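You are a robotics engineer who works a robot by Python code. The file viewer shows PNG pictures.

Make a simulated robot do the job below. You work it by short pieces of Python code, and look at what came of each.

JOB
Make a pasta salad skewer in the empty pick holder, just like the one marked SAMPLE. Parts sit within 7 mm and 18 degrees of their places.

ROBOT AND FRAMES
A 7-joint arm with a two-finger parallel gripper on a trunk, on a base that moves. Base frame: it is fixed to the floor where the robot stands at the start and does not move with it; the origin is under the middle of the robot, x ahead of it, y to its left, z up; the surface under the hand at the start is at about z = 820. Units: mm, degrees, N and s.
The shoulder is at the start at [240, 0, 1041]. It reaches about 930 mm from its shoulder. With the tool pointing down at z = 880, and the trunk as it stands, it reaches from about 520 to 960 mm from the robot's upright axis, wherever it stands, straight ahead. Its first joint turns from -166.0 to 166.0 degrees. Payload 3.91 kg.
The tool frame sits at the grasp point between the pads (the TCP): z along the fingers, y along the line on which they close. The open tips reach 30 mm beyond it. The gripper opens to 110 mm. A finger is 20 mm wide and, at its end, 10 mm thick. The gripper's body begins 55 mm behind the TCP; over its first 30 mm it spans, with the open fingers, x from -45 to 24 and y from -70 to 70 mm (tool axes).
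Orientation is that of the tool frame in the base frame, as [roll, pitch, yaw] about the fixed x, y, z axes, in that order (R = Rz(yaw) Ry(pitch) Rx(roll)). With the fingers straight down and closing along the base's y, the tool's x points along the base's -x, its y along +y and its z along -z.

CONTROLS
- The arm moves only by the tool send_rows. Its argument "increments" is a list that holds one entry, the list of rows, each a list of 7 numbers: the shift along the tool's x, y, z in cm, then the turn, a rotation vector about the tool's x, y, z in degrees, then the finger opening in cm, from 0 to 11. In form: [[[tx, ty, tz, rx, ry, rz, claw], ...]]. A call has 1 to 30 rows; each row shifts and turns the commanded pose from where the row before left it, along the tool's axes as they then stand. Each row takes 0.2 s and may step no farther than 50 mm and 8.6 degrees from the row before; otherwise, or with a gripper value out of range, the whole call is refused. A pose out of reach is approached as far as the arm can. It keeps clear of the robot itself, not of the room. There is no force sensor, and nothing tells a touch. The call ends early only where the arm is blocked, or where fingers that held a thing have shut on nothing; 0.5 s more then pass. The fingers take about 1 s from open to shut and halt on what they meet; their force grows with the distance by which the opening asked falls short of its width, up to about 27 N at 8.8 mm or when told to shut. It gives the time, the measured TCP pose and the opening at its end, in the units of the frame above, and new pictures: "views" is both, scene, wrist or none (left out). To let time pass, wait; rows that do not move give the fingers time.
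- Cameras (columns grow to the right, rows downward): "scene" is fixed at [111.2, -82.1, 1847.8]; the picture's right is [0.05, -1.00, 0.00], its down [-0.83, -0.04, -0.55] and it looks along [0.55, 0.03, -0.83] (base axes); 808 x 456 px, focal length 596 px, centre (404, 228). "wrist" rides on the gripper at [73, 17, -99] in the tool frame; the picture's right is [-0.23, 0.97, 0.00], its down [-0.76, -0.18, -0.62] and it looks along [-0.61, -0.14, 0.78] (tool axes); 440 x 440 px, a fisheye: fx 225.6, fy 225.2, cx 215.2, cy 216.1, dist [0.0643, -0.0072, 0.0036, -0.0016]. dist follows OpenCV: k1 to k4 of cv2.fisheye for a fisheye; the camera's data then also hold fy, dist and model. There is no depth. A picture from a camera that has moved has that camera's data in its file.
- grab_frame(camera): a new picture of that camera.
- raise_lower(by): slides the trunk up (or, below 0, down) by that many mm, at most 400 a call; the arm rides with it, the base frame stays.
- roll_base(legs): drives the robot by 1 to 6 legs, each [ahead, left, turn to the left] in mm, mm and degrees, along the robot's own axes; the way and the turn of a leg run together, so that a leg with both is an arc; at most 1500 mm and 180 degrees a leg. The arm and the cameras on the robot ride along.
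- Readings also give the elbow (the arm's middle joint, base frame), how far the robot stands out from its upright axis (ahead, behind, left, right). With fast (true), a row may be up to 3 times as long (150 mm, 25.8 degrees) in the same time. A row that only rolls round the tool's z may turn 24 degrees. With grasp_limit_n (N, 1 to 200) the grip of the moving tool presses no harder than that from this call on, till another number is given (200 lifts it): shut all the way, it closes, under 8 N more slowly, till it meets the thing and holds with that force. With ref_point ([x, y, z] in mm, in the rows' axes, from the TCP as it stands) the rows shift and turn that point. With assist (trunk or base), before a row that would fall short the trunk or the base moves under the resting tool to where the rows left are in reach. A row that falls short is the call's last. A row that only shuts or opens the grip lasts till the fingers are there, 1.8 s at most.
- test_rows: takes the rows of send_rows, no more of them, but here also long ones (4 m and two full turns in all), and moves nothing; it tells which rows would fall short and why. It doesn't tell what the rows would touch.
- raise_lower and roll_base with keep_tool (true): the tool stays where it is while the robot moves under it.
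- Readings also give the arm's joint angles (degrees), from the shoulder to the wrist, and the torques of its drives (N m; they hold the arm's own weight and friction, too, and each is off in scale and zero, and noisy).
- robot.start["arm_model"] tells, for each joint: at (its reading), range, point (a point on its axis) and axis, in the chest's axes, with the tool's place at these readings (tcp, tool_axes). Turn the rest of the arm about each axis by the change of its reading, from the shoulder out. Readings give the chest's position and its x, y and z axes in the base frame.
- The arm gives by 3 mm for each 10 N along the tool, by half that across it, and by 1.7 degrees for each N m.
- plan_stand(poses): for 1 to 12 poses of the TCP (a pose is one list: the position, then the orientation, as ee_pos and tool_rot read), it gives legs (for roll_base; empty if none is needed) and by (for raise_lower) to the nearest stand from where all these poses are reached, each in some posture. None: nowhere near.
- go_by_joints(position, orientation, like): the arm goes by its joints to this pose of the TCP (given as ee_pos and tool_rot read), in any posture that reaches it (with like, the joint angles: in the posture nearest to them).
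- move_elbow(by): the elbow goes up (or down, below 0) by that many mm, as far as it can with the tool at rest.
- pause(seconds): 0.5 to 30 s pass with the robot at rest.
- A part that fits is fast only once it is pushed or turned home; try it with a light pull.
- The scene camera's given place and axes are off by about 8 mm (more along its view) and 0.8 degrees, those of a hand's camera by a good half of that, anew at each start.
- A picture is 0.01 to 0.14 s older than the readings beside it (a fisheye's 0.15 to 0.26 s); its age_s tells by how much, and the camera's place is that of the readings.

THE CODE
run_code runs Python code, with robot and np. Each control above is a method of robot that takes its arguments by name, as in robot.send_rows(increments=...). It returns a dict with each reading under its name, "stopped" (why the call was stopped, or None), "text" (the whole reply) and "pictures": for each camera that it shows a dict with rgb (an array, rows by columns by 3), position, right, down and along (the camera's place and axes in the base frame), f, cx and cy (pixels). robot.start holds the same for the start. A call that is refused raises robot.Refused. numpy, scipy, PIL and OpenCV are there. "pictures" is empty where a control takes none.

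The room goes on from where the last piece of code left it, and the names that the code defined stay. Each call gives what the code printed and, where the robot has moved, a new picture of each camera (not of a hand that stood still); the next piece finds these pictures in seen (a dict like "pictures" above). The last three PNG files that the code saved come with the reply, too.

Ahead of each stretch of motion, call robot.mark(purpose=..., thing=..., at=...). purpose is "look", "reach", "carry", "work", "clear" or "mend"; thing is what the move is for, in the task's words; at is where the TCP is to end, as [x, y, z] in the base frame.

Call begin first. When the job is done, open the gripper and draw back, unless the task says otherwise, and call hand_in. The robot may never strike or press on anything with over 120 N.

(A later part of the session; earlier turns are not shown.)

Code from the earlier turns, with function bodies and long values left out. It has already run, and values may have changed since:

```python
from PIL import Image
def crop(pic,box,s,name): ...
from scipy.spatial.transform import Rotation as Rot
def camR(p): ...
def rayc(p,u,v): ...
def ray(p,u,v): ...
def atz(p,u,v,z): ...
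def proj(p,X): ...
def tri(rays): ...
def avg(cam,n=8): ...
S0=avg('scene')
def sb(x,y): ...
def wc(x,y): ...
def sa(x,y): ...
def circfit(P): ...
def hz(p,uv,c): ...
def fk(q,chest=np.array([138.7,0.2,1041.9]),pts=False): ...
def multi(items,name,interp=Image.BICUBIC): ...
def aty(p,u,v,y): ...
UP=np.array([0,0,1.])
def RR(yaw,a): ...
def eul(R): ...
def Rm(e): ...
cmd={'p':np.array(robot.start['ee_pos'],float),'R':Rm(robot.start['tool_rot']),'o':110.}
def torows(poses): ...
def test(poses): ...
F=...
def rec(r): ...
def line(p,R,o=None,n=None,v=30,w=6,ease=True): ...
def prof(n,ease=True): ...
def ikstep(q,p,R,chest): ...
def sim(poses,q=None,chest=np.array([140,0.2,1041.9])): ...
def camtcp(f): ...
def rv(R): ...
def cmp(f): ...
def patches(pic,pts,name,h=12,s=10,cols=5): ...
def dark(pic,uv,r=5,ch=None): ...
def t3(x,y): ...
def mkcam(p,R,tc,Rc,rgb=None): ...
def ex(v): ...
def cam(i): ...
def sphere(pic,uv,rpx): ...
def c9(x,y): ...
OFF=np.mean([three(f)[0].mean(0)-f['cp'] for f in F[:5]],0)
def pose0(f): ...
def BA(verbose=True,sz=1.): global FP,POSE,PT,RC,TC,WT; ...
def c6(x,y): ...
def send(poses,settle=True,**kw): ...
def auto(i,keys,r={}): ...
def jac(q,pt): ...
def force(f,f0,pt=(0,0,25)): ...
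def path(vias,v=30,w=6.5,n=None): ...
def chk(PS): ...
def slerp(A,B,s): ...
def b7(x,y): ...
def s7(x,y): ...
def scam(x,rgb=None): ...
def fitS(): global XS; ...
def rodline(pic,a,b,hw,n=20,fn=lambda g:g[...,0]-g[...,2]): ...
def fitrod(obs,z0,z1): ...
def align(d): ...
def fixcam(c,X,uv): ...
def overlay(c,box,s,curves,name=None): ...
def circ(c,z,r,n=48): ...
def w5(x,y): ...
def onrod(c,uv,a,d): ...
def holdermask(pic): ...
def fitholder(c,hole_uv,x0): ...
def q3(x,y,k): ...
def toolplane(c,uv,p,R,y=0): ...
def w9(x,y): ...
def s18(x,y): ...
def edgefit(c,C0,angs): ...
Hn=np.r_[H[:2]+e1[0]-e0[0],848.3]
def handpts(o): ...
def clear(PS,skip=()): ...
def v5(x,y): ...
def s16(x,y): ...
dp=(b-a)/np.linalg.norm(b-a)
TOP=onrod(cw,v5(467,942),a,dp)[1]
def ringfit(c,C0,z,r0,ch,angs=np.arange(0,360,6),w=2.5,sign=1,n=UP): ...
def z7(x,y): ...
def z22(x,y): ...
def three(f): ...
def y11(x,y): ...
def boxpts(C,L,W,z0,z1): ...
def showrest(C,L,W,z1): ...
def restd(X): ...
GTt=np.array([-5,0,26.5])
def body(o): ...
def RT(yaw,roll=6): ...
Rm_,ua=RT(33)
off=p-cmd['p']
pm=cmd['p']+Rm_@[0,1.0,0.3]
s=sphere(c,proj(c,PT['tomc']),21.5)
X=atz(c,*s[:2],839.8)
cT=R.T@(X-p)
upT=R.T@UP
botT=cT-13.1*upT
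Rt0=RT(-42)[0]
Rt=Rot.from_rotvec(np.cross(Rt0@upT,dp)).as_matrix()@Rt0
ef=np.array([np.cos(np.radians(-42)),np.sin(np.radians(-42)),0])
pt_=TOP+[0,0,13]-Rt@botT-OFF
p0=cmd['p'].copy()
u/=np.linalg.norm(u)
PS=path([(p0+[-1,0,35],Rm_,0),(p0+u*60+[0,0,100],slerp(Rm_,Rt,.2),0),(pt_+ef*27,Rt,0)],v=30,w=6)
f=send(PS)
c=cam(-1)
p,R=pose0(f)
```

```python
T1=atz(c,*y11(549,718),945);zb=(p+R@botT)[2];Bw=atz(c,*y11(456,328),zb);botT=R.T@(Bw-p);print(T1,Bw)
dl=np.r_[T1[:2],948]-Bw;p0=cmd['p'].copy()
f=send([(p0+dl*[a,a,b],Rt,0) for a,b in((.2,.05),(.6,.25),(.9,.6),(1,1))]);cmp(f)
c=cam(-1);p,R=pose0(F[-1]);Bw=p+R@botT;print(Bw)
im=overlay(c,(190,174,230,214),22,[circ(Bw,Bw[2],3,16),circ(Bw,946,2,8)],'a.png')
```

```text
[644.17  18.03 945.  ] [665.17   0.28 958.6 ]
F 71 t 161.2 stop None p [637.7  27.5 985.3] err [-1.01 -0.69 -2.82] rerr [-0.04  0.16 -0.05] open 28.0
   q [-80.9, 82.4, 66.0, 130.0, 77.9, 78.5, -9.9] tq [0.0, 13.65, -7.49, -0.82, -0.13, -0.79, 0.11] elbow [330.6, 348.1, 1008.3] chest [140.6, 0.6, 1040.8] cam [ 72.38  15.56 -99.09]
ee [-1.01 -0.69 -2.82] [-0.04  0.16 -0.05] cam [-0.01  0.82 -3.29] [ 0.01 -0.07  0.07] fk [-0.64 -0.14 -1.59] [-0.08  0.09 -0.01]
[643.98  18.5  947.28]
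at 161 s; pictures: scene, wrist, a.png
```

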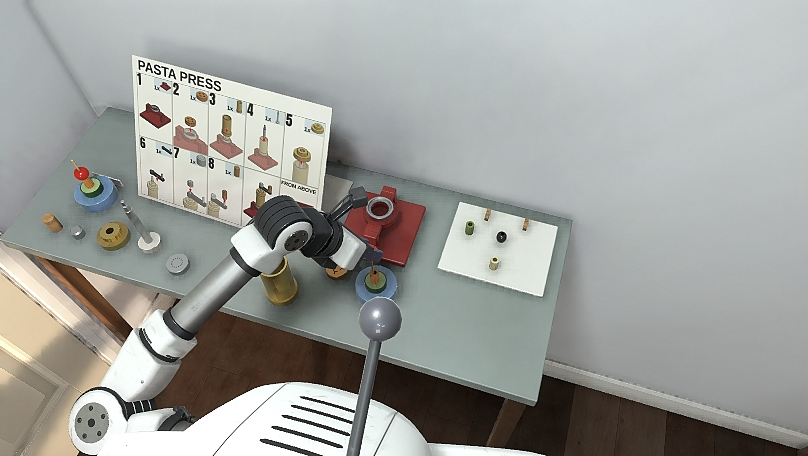

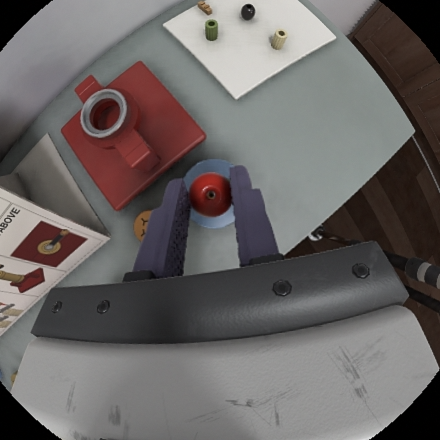

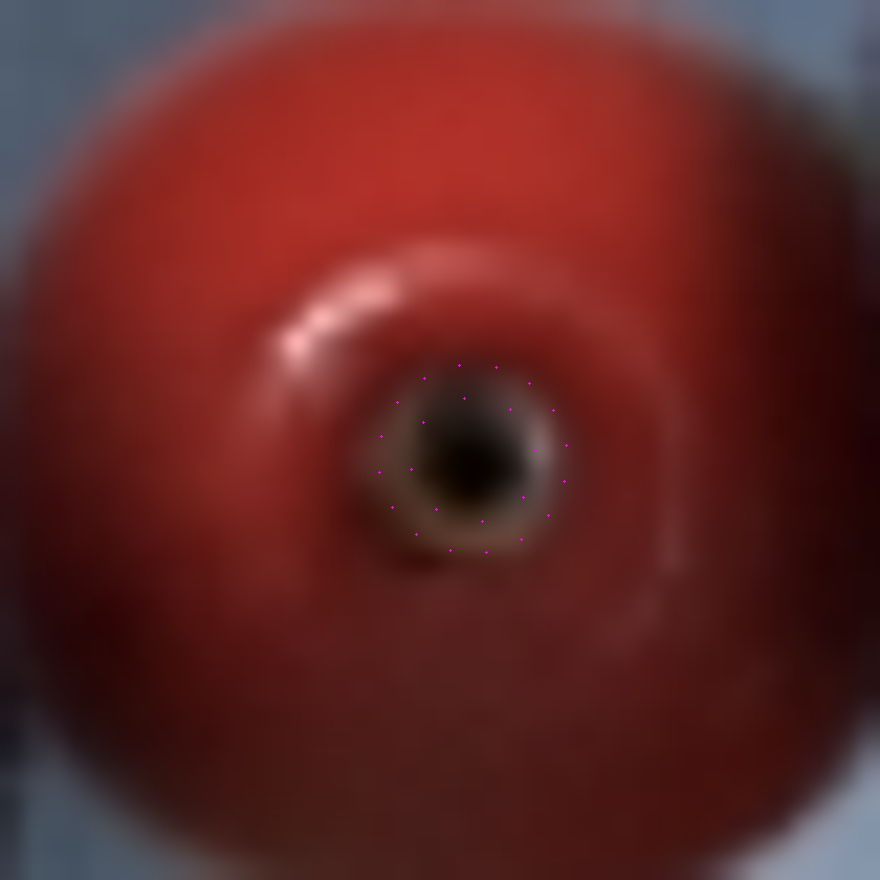

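```python
p0=cmd['p'].copy();Ff=F[-1]
f=send([(p0-dp*s,Rt,0) for s in(1.5,4,7,11)],settle=False);force(f,Ff)
multi([(f['w'],(180,164,240,224),11),(f['s'],(340,215,420,300),8)],'a.png')
```

```text
F 72 t 162.5 stop None p [638.   26.4 974.8] err [-0.73 -1.35 -2.33] rerr [-0.04  0.16 -0.05] open 28.0
   q [-81.3, 81.5, 67.5, 130.6, 79.3, 77.8, -9.7] tq [0.22, 13.71, -7.21, -0.19, 0.0, -0.93, 0.04] elbow [322.6, 346.5, 1000.6] chest [140.6, 0.6, 1040.8] cam [  72.11   17.7  -100.26]
ext force [-0.61  1.19  0.97] res [-0.27  0.23 -0.11  0.43  0.19 -0.02 -0.07]
at 163 s; pictures: scene, wrist, a.png
```

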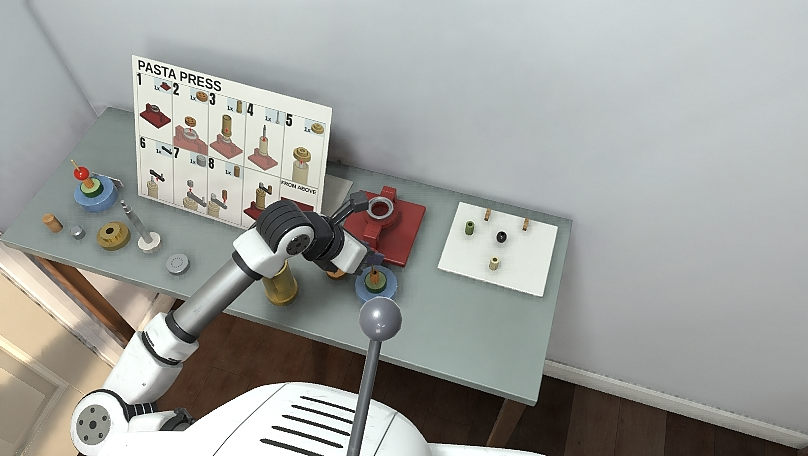

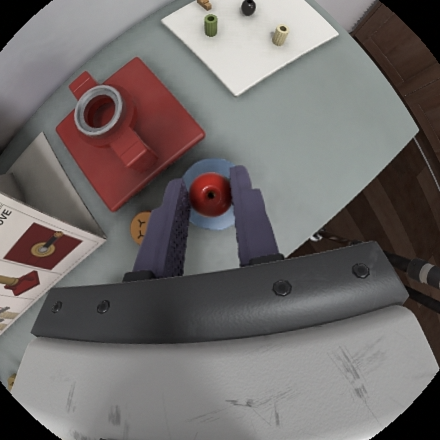

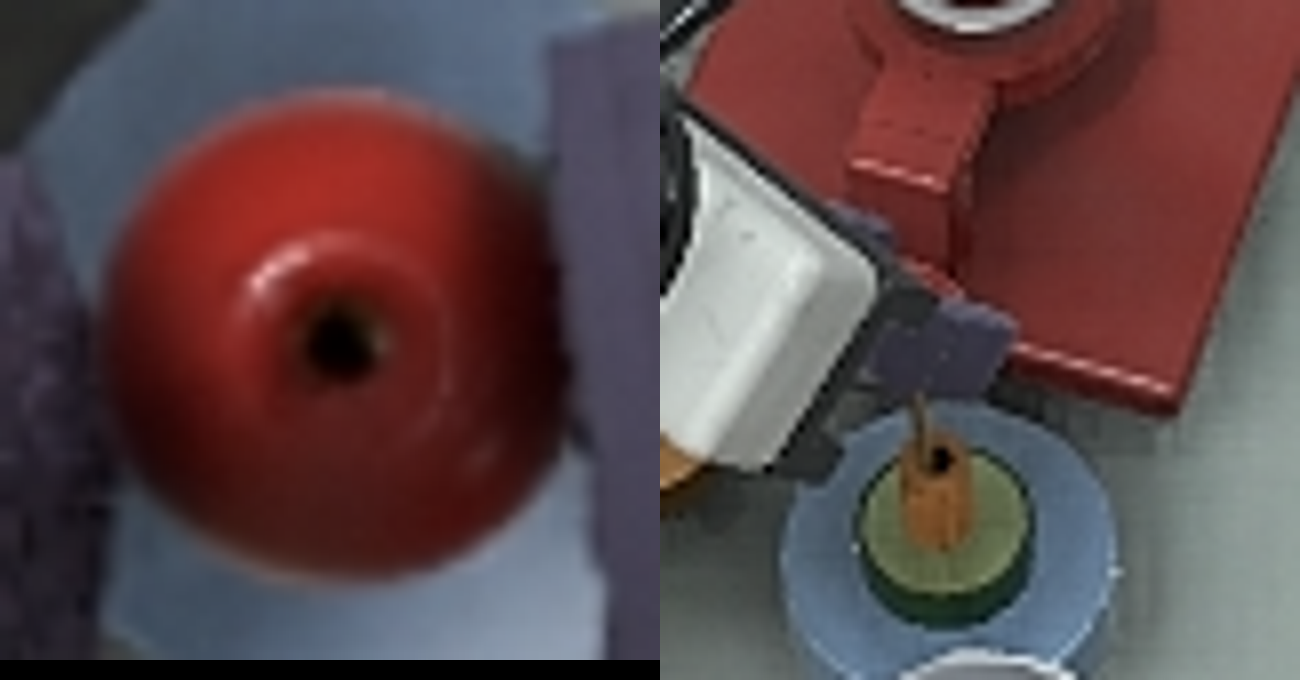

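```python
Re=slerp(Rt,Rt0,.55);pe=p0+np.array([.6,-3.6,893.0-947.3])+Rt@botT-Re@botT
f=send(line(pe,Re,n=7));force(f,F[65]);p,R=pose0(f);print(p+R@botT,p+R@cT)
multi([(f['w'],(130,110,290,270),5),(f['s'],(340,235,420,320),8)],'a.png')
```

```text
F 73 t 165.0 stop None p [638.8  21.4 932.2] err [-0.55 -2.4  -1.82] rerr [ 0.14 -0.06 -0.09] open 28.0
   q [-82.3, 79.0, 73.7, 132.8, 85.5, 75.8, -9.2] tq [-0.62, 12.5, -7.33, 0.2, -0.13, -0.87, 0.14] elbow [319.4, 348.9, 981.2] chest [140.6, 0.6, 1040.8] cam [ 72.05  15.35 -99.32]
ext force [-0.42 -0.05 -0.07] res [-0.38 -0.06  0.21 -0.23 -0.14 -0.06  0.05]
[644.28  14.32 893.63] [644.2   14.22 906.72]
at 165 s; pictures: scene, wrist, a.png
```

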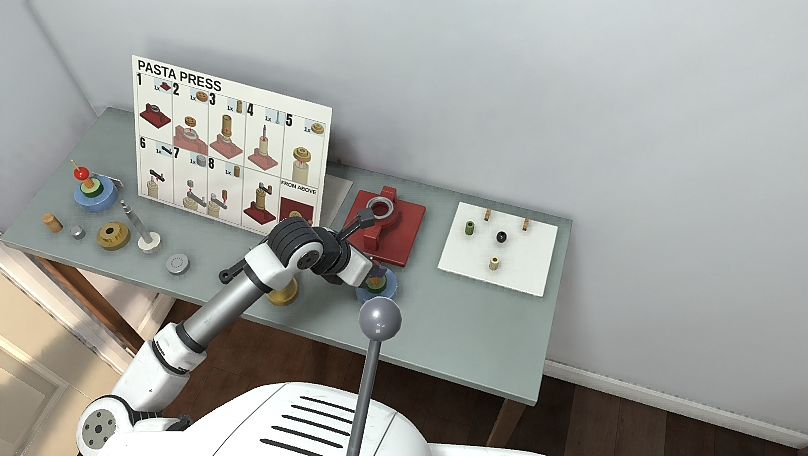

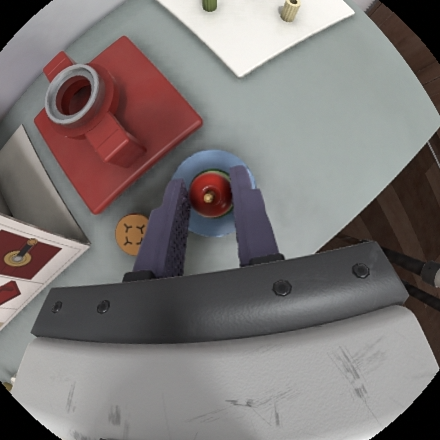

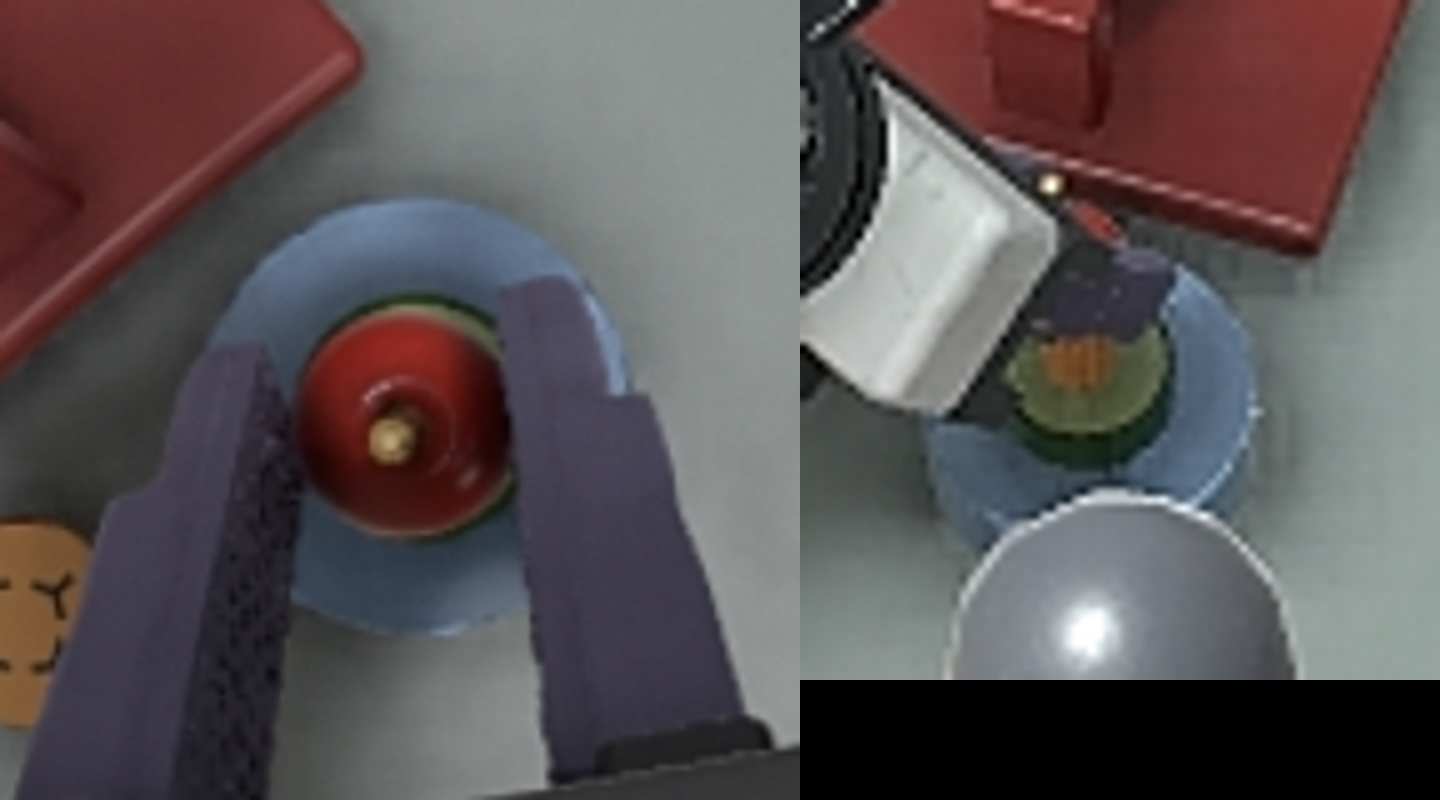

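```python
p0=cmd['p']-[0,0,1.0];db=-Re[:,2]*130+[-25,10,0]
PS=[(p0,Re,0),(p0,Re,60)]+[(p0+db*s,Re,60) for s in(.05,.2,.42,.66,.88,1)];clear(PS[1:])
robot.mark(purpose='clear',thing='cherry tomato',at=[float(v) for v in p0+db])
r=test(PS)
if 'every row' in r['text']:
    f=send(PS)
    multi([(f['w'],(130,50,290,210),5),(f['s'],(340,235,420,320),8)],'a.png')
```

```text
{'pick': 24, 'holder': 47, 'yel': 201, 'grn': 208, 'org': 21, 'cuc': 34, 'tom': 266, 'olive': 243, 'tube': 40, 'ring': 67, 'post': 35, 'poster': 73, 'rLa': 280, 'rLb': 267, 'rRa': 318, 'rRb': 304, 'wall': 239, 'z': 896}
every row is in reach
F 74 t 168.1 stop None p [ 570.4   91.2 1039.9] err [ 0.38  0.32 -1.17] rerr [ 0.14 -0.06 -0.09] open 59.8
   q [-92.5, 83.3, 54.9, 131.6, 64.8, 87.2, -3.4] tq [-0.01, 13.34, -6.33, -1.59, -0.11, -0.79, 0.09] elbow [252.2, 361.8, 1020.5] chest [140.6, 0.6, 1040.9] cam [ 73.09  16.86 -97.83]
at 168 s; pictures: scene, wrist, a.png
```

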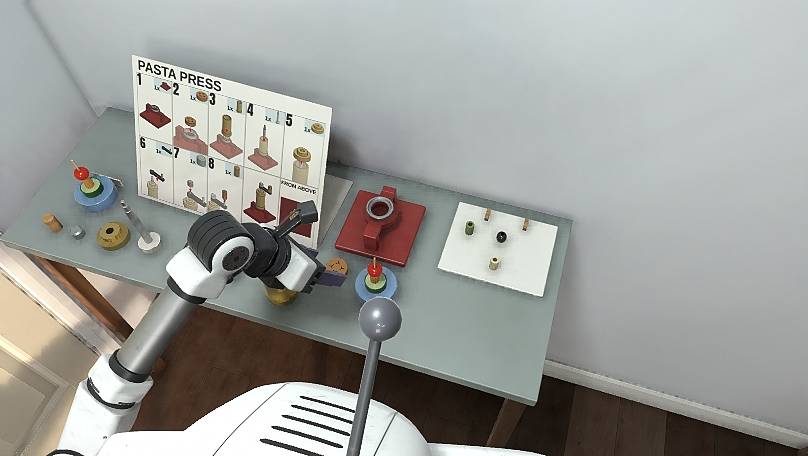

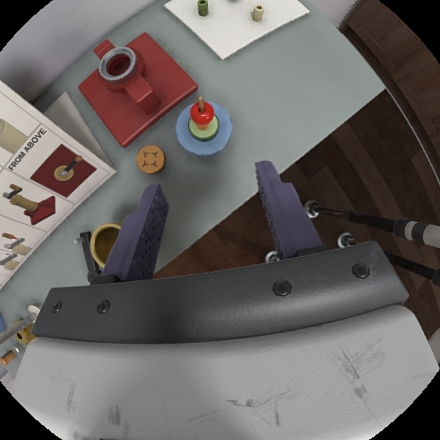

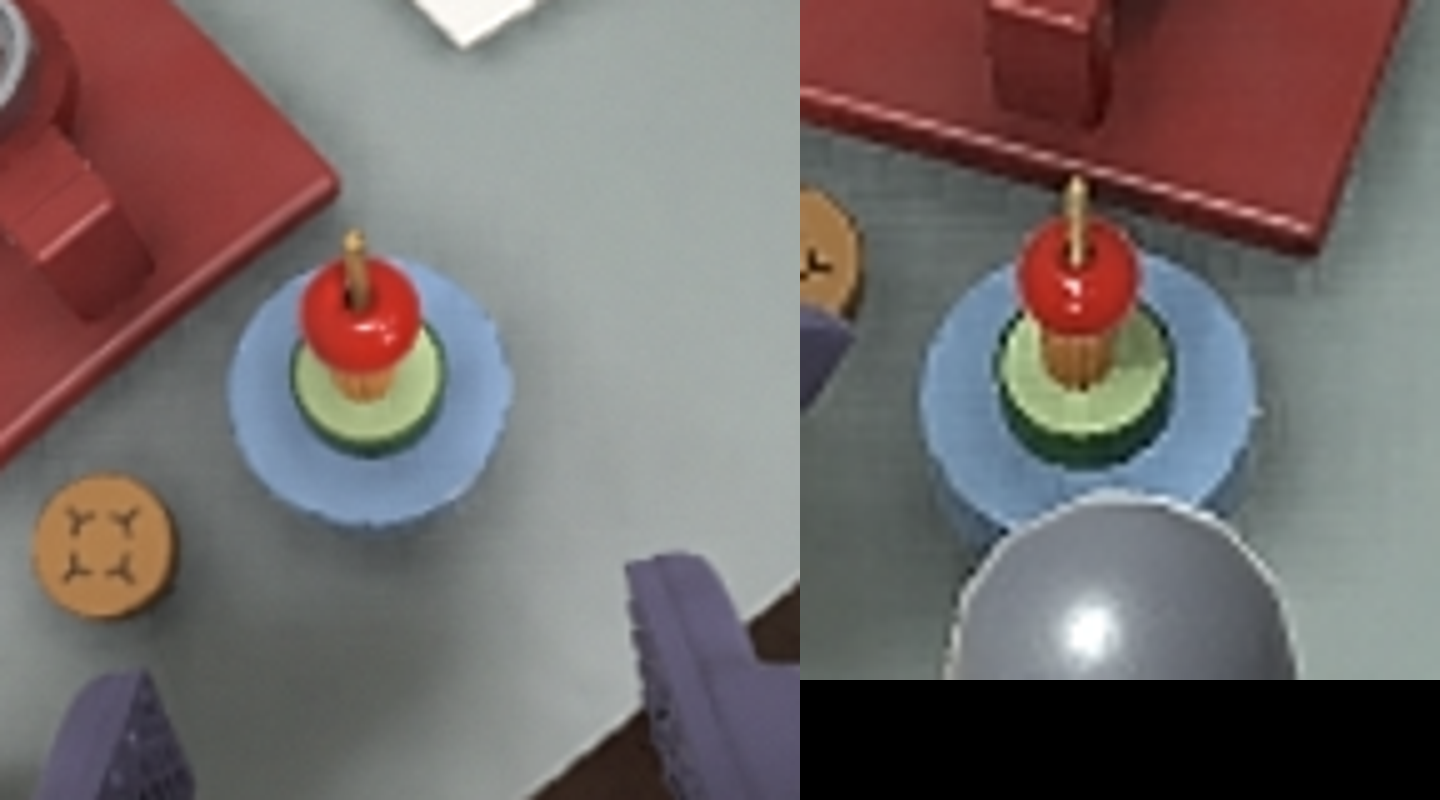

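```python
cw=cam(-1);cs=scam(XS,F[-1]['s']['rgb'])
def a5(x,y):return (130+(x+.5)/5-.5,50+(y+.5)/5-.5)
def a8(x,y):return (340+(x-800+.5)/8-.5,235+(y+.5)/8-.5)
print('holder',ringfit(cw,Hn,848,40,lambda g:g[...,2]-g[...,1],sign=-1,w=4,angs=np.r_[-150:70:5]))
for n_,a_,b_,z in(('tip',(353,238),(1076,183),98),('tomato',(360,315),(1080,276),56.5),('cuc top',(368,373),(1086,364),16.5)):
    X,e_=tri([ray(cw,*a5(*a_)),ray(cs,*a8(*b_))]);print(n_,X-Hn,e_,'sample',z,'at that height',atz(cw,*a5(*a_),848.3+z)-Hn,atz(cs,*a8(*b_),848.3+z)-Hn)
Image.fromarray(np.vstack([S0['rgb'][130:330,:600],F[-1]['s']['rgb'][130:330,:600]])).resize((1500,1000),Image.BICUBIC).save('a.png')
```

```text
holder (array([644.39,  13.69,  39.65]), np.float64(0.3570058351338048))
tip [-0.8  -2.35 95.05] [np.float64(0.3), np.float64(0.3)] sample 98 at that height [-2.03 -1.32 98.  ] [-2.27 -2.69 98.  ]
tomato [-0.38 -0.94 53.21] [np.float64(0.2), np.float64(0.2)] sample 56.5 at that height [-1.5  -0.03 56.5 ] [-2.03 -1.28 56.5 ]
cuc top [-0.5   0.03 11.61] [np.float64(0.4), np.float64(0.4)] sample 16.5 at that height [-2.01  1.3  16.5 ] [-2.79 -0.57 16.5 ]
at 168 s; pictures: a.png
```

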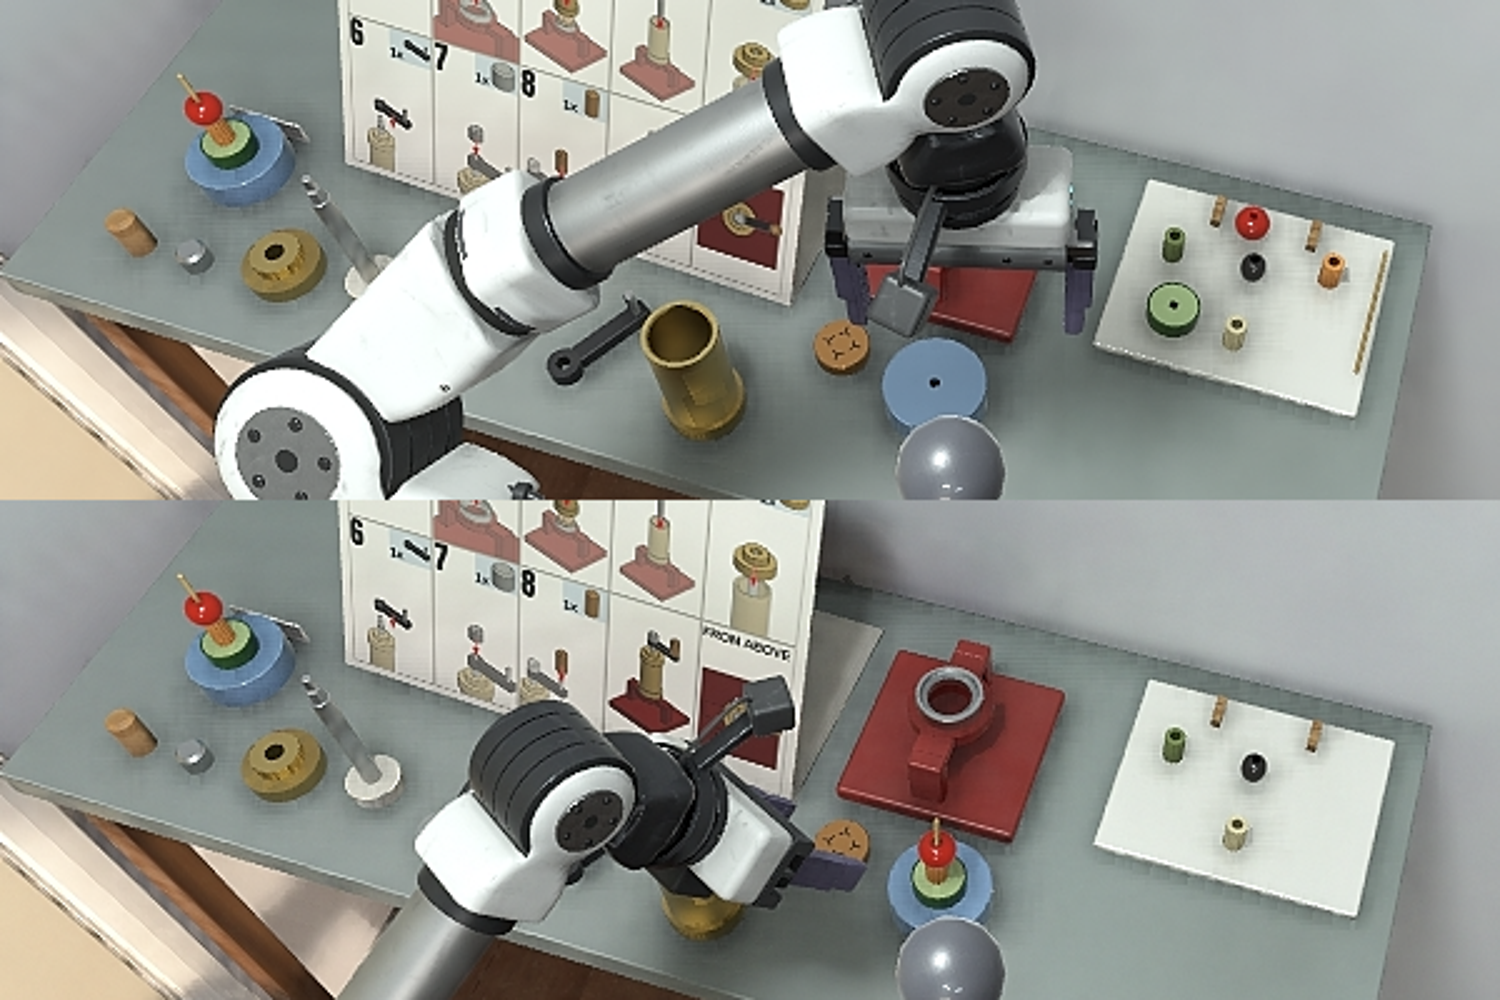

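Request:
hand_in()

```text
Handed in.
```

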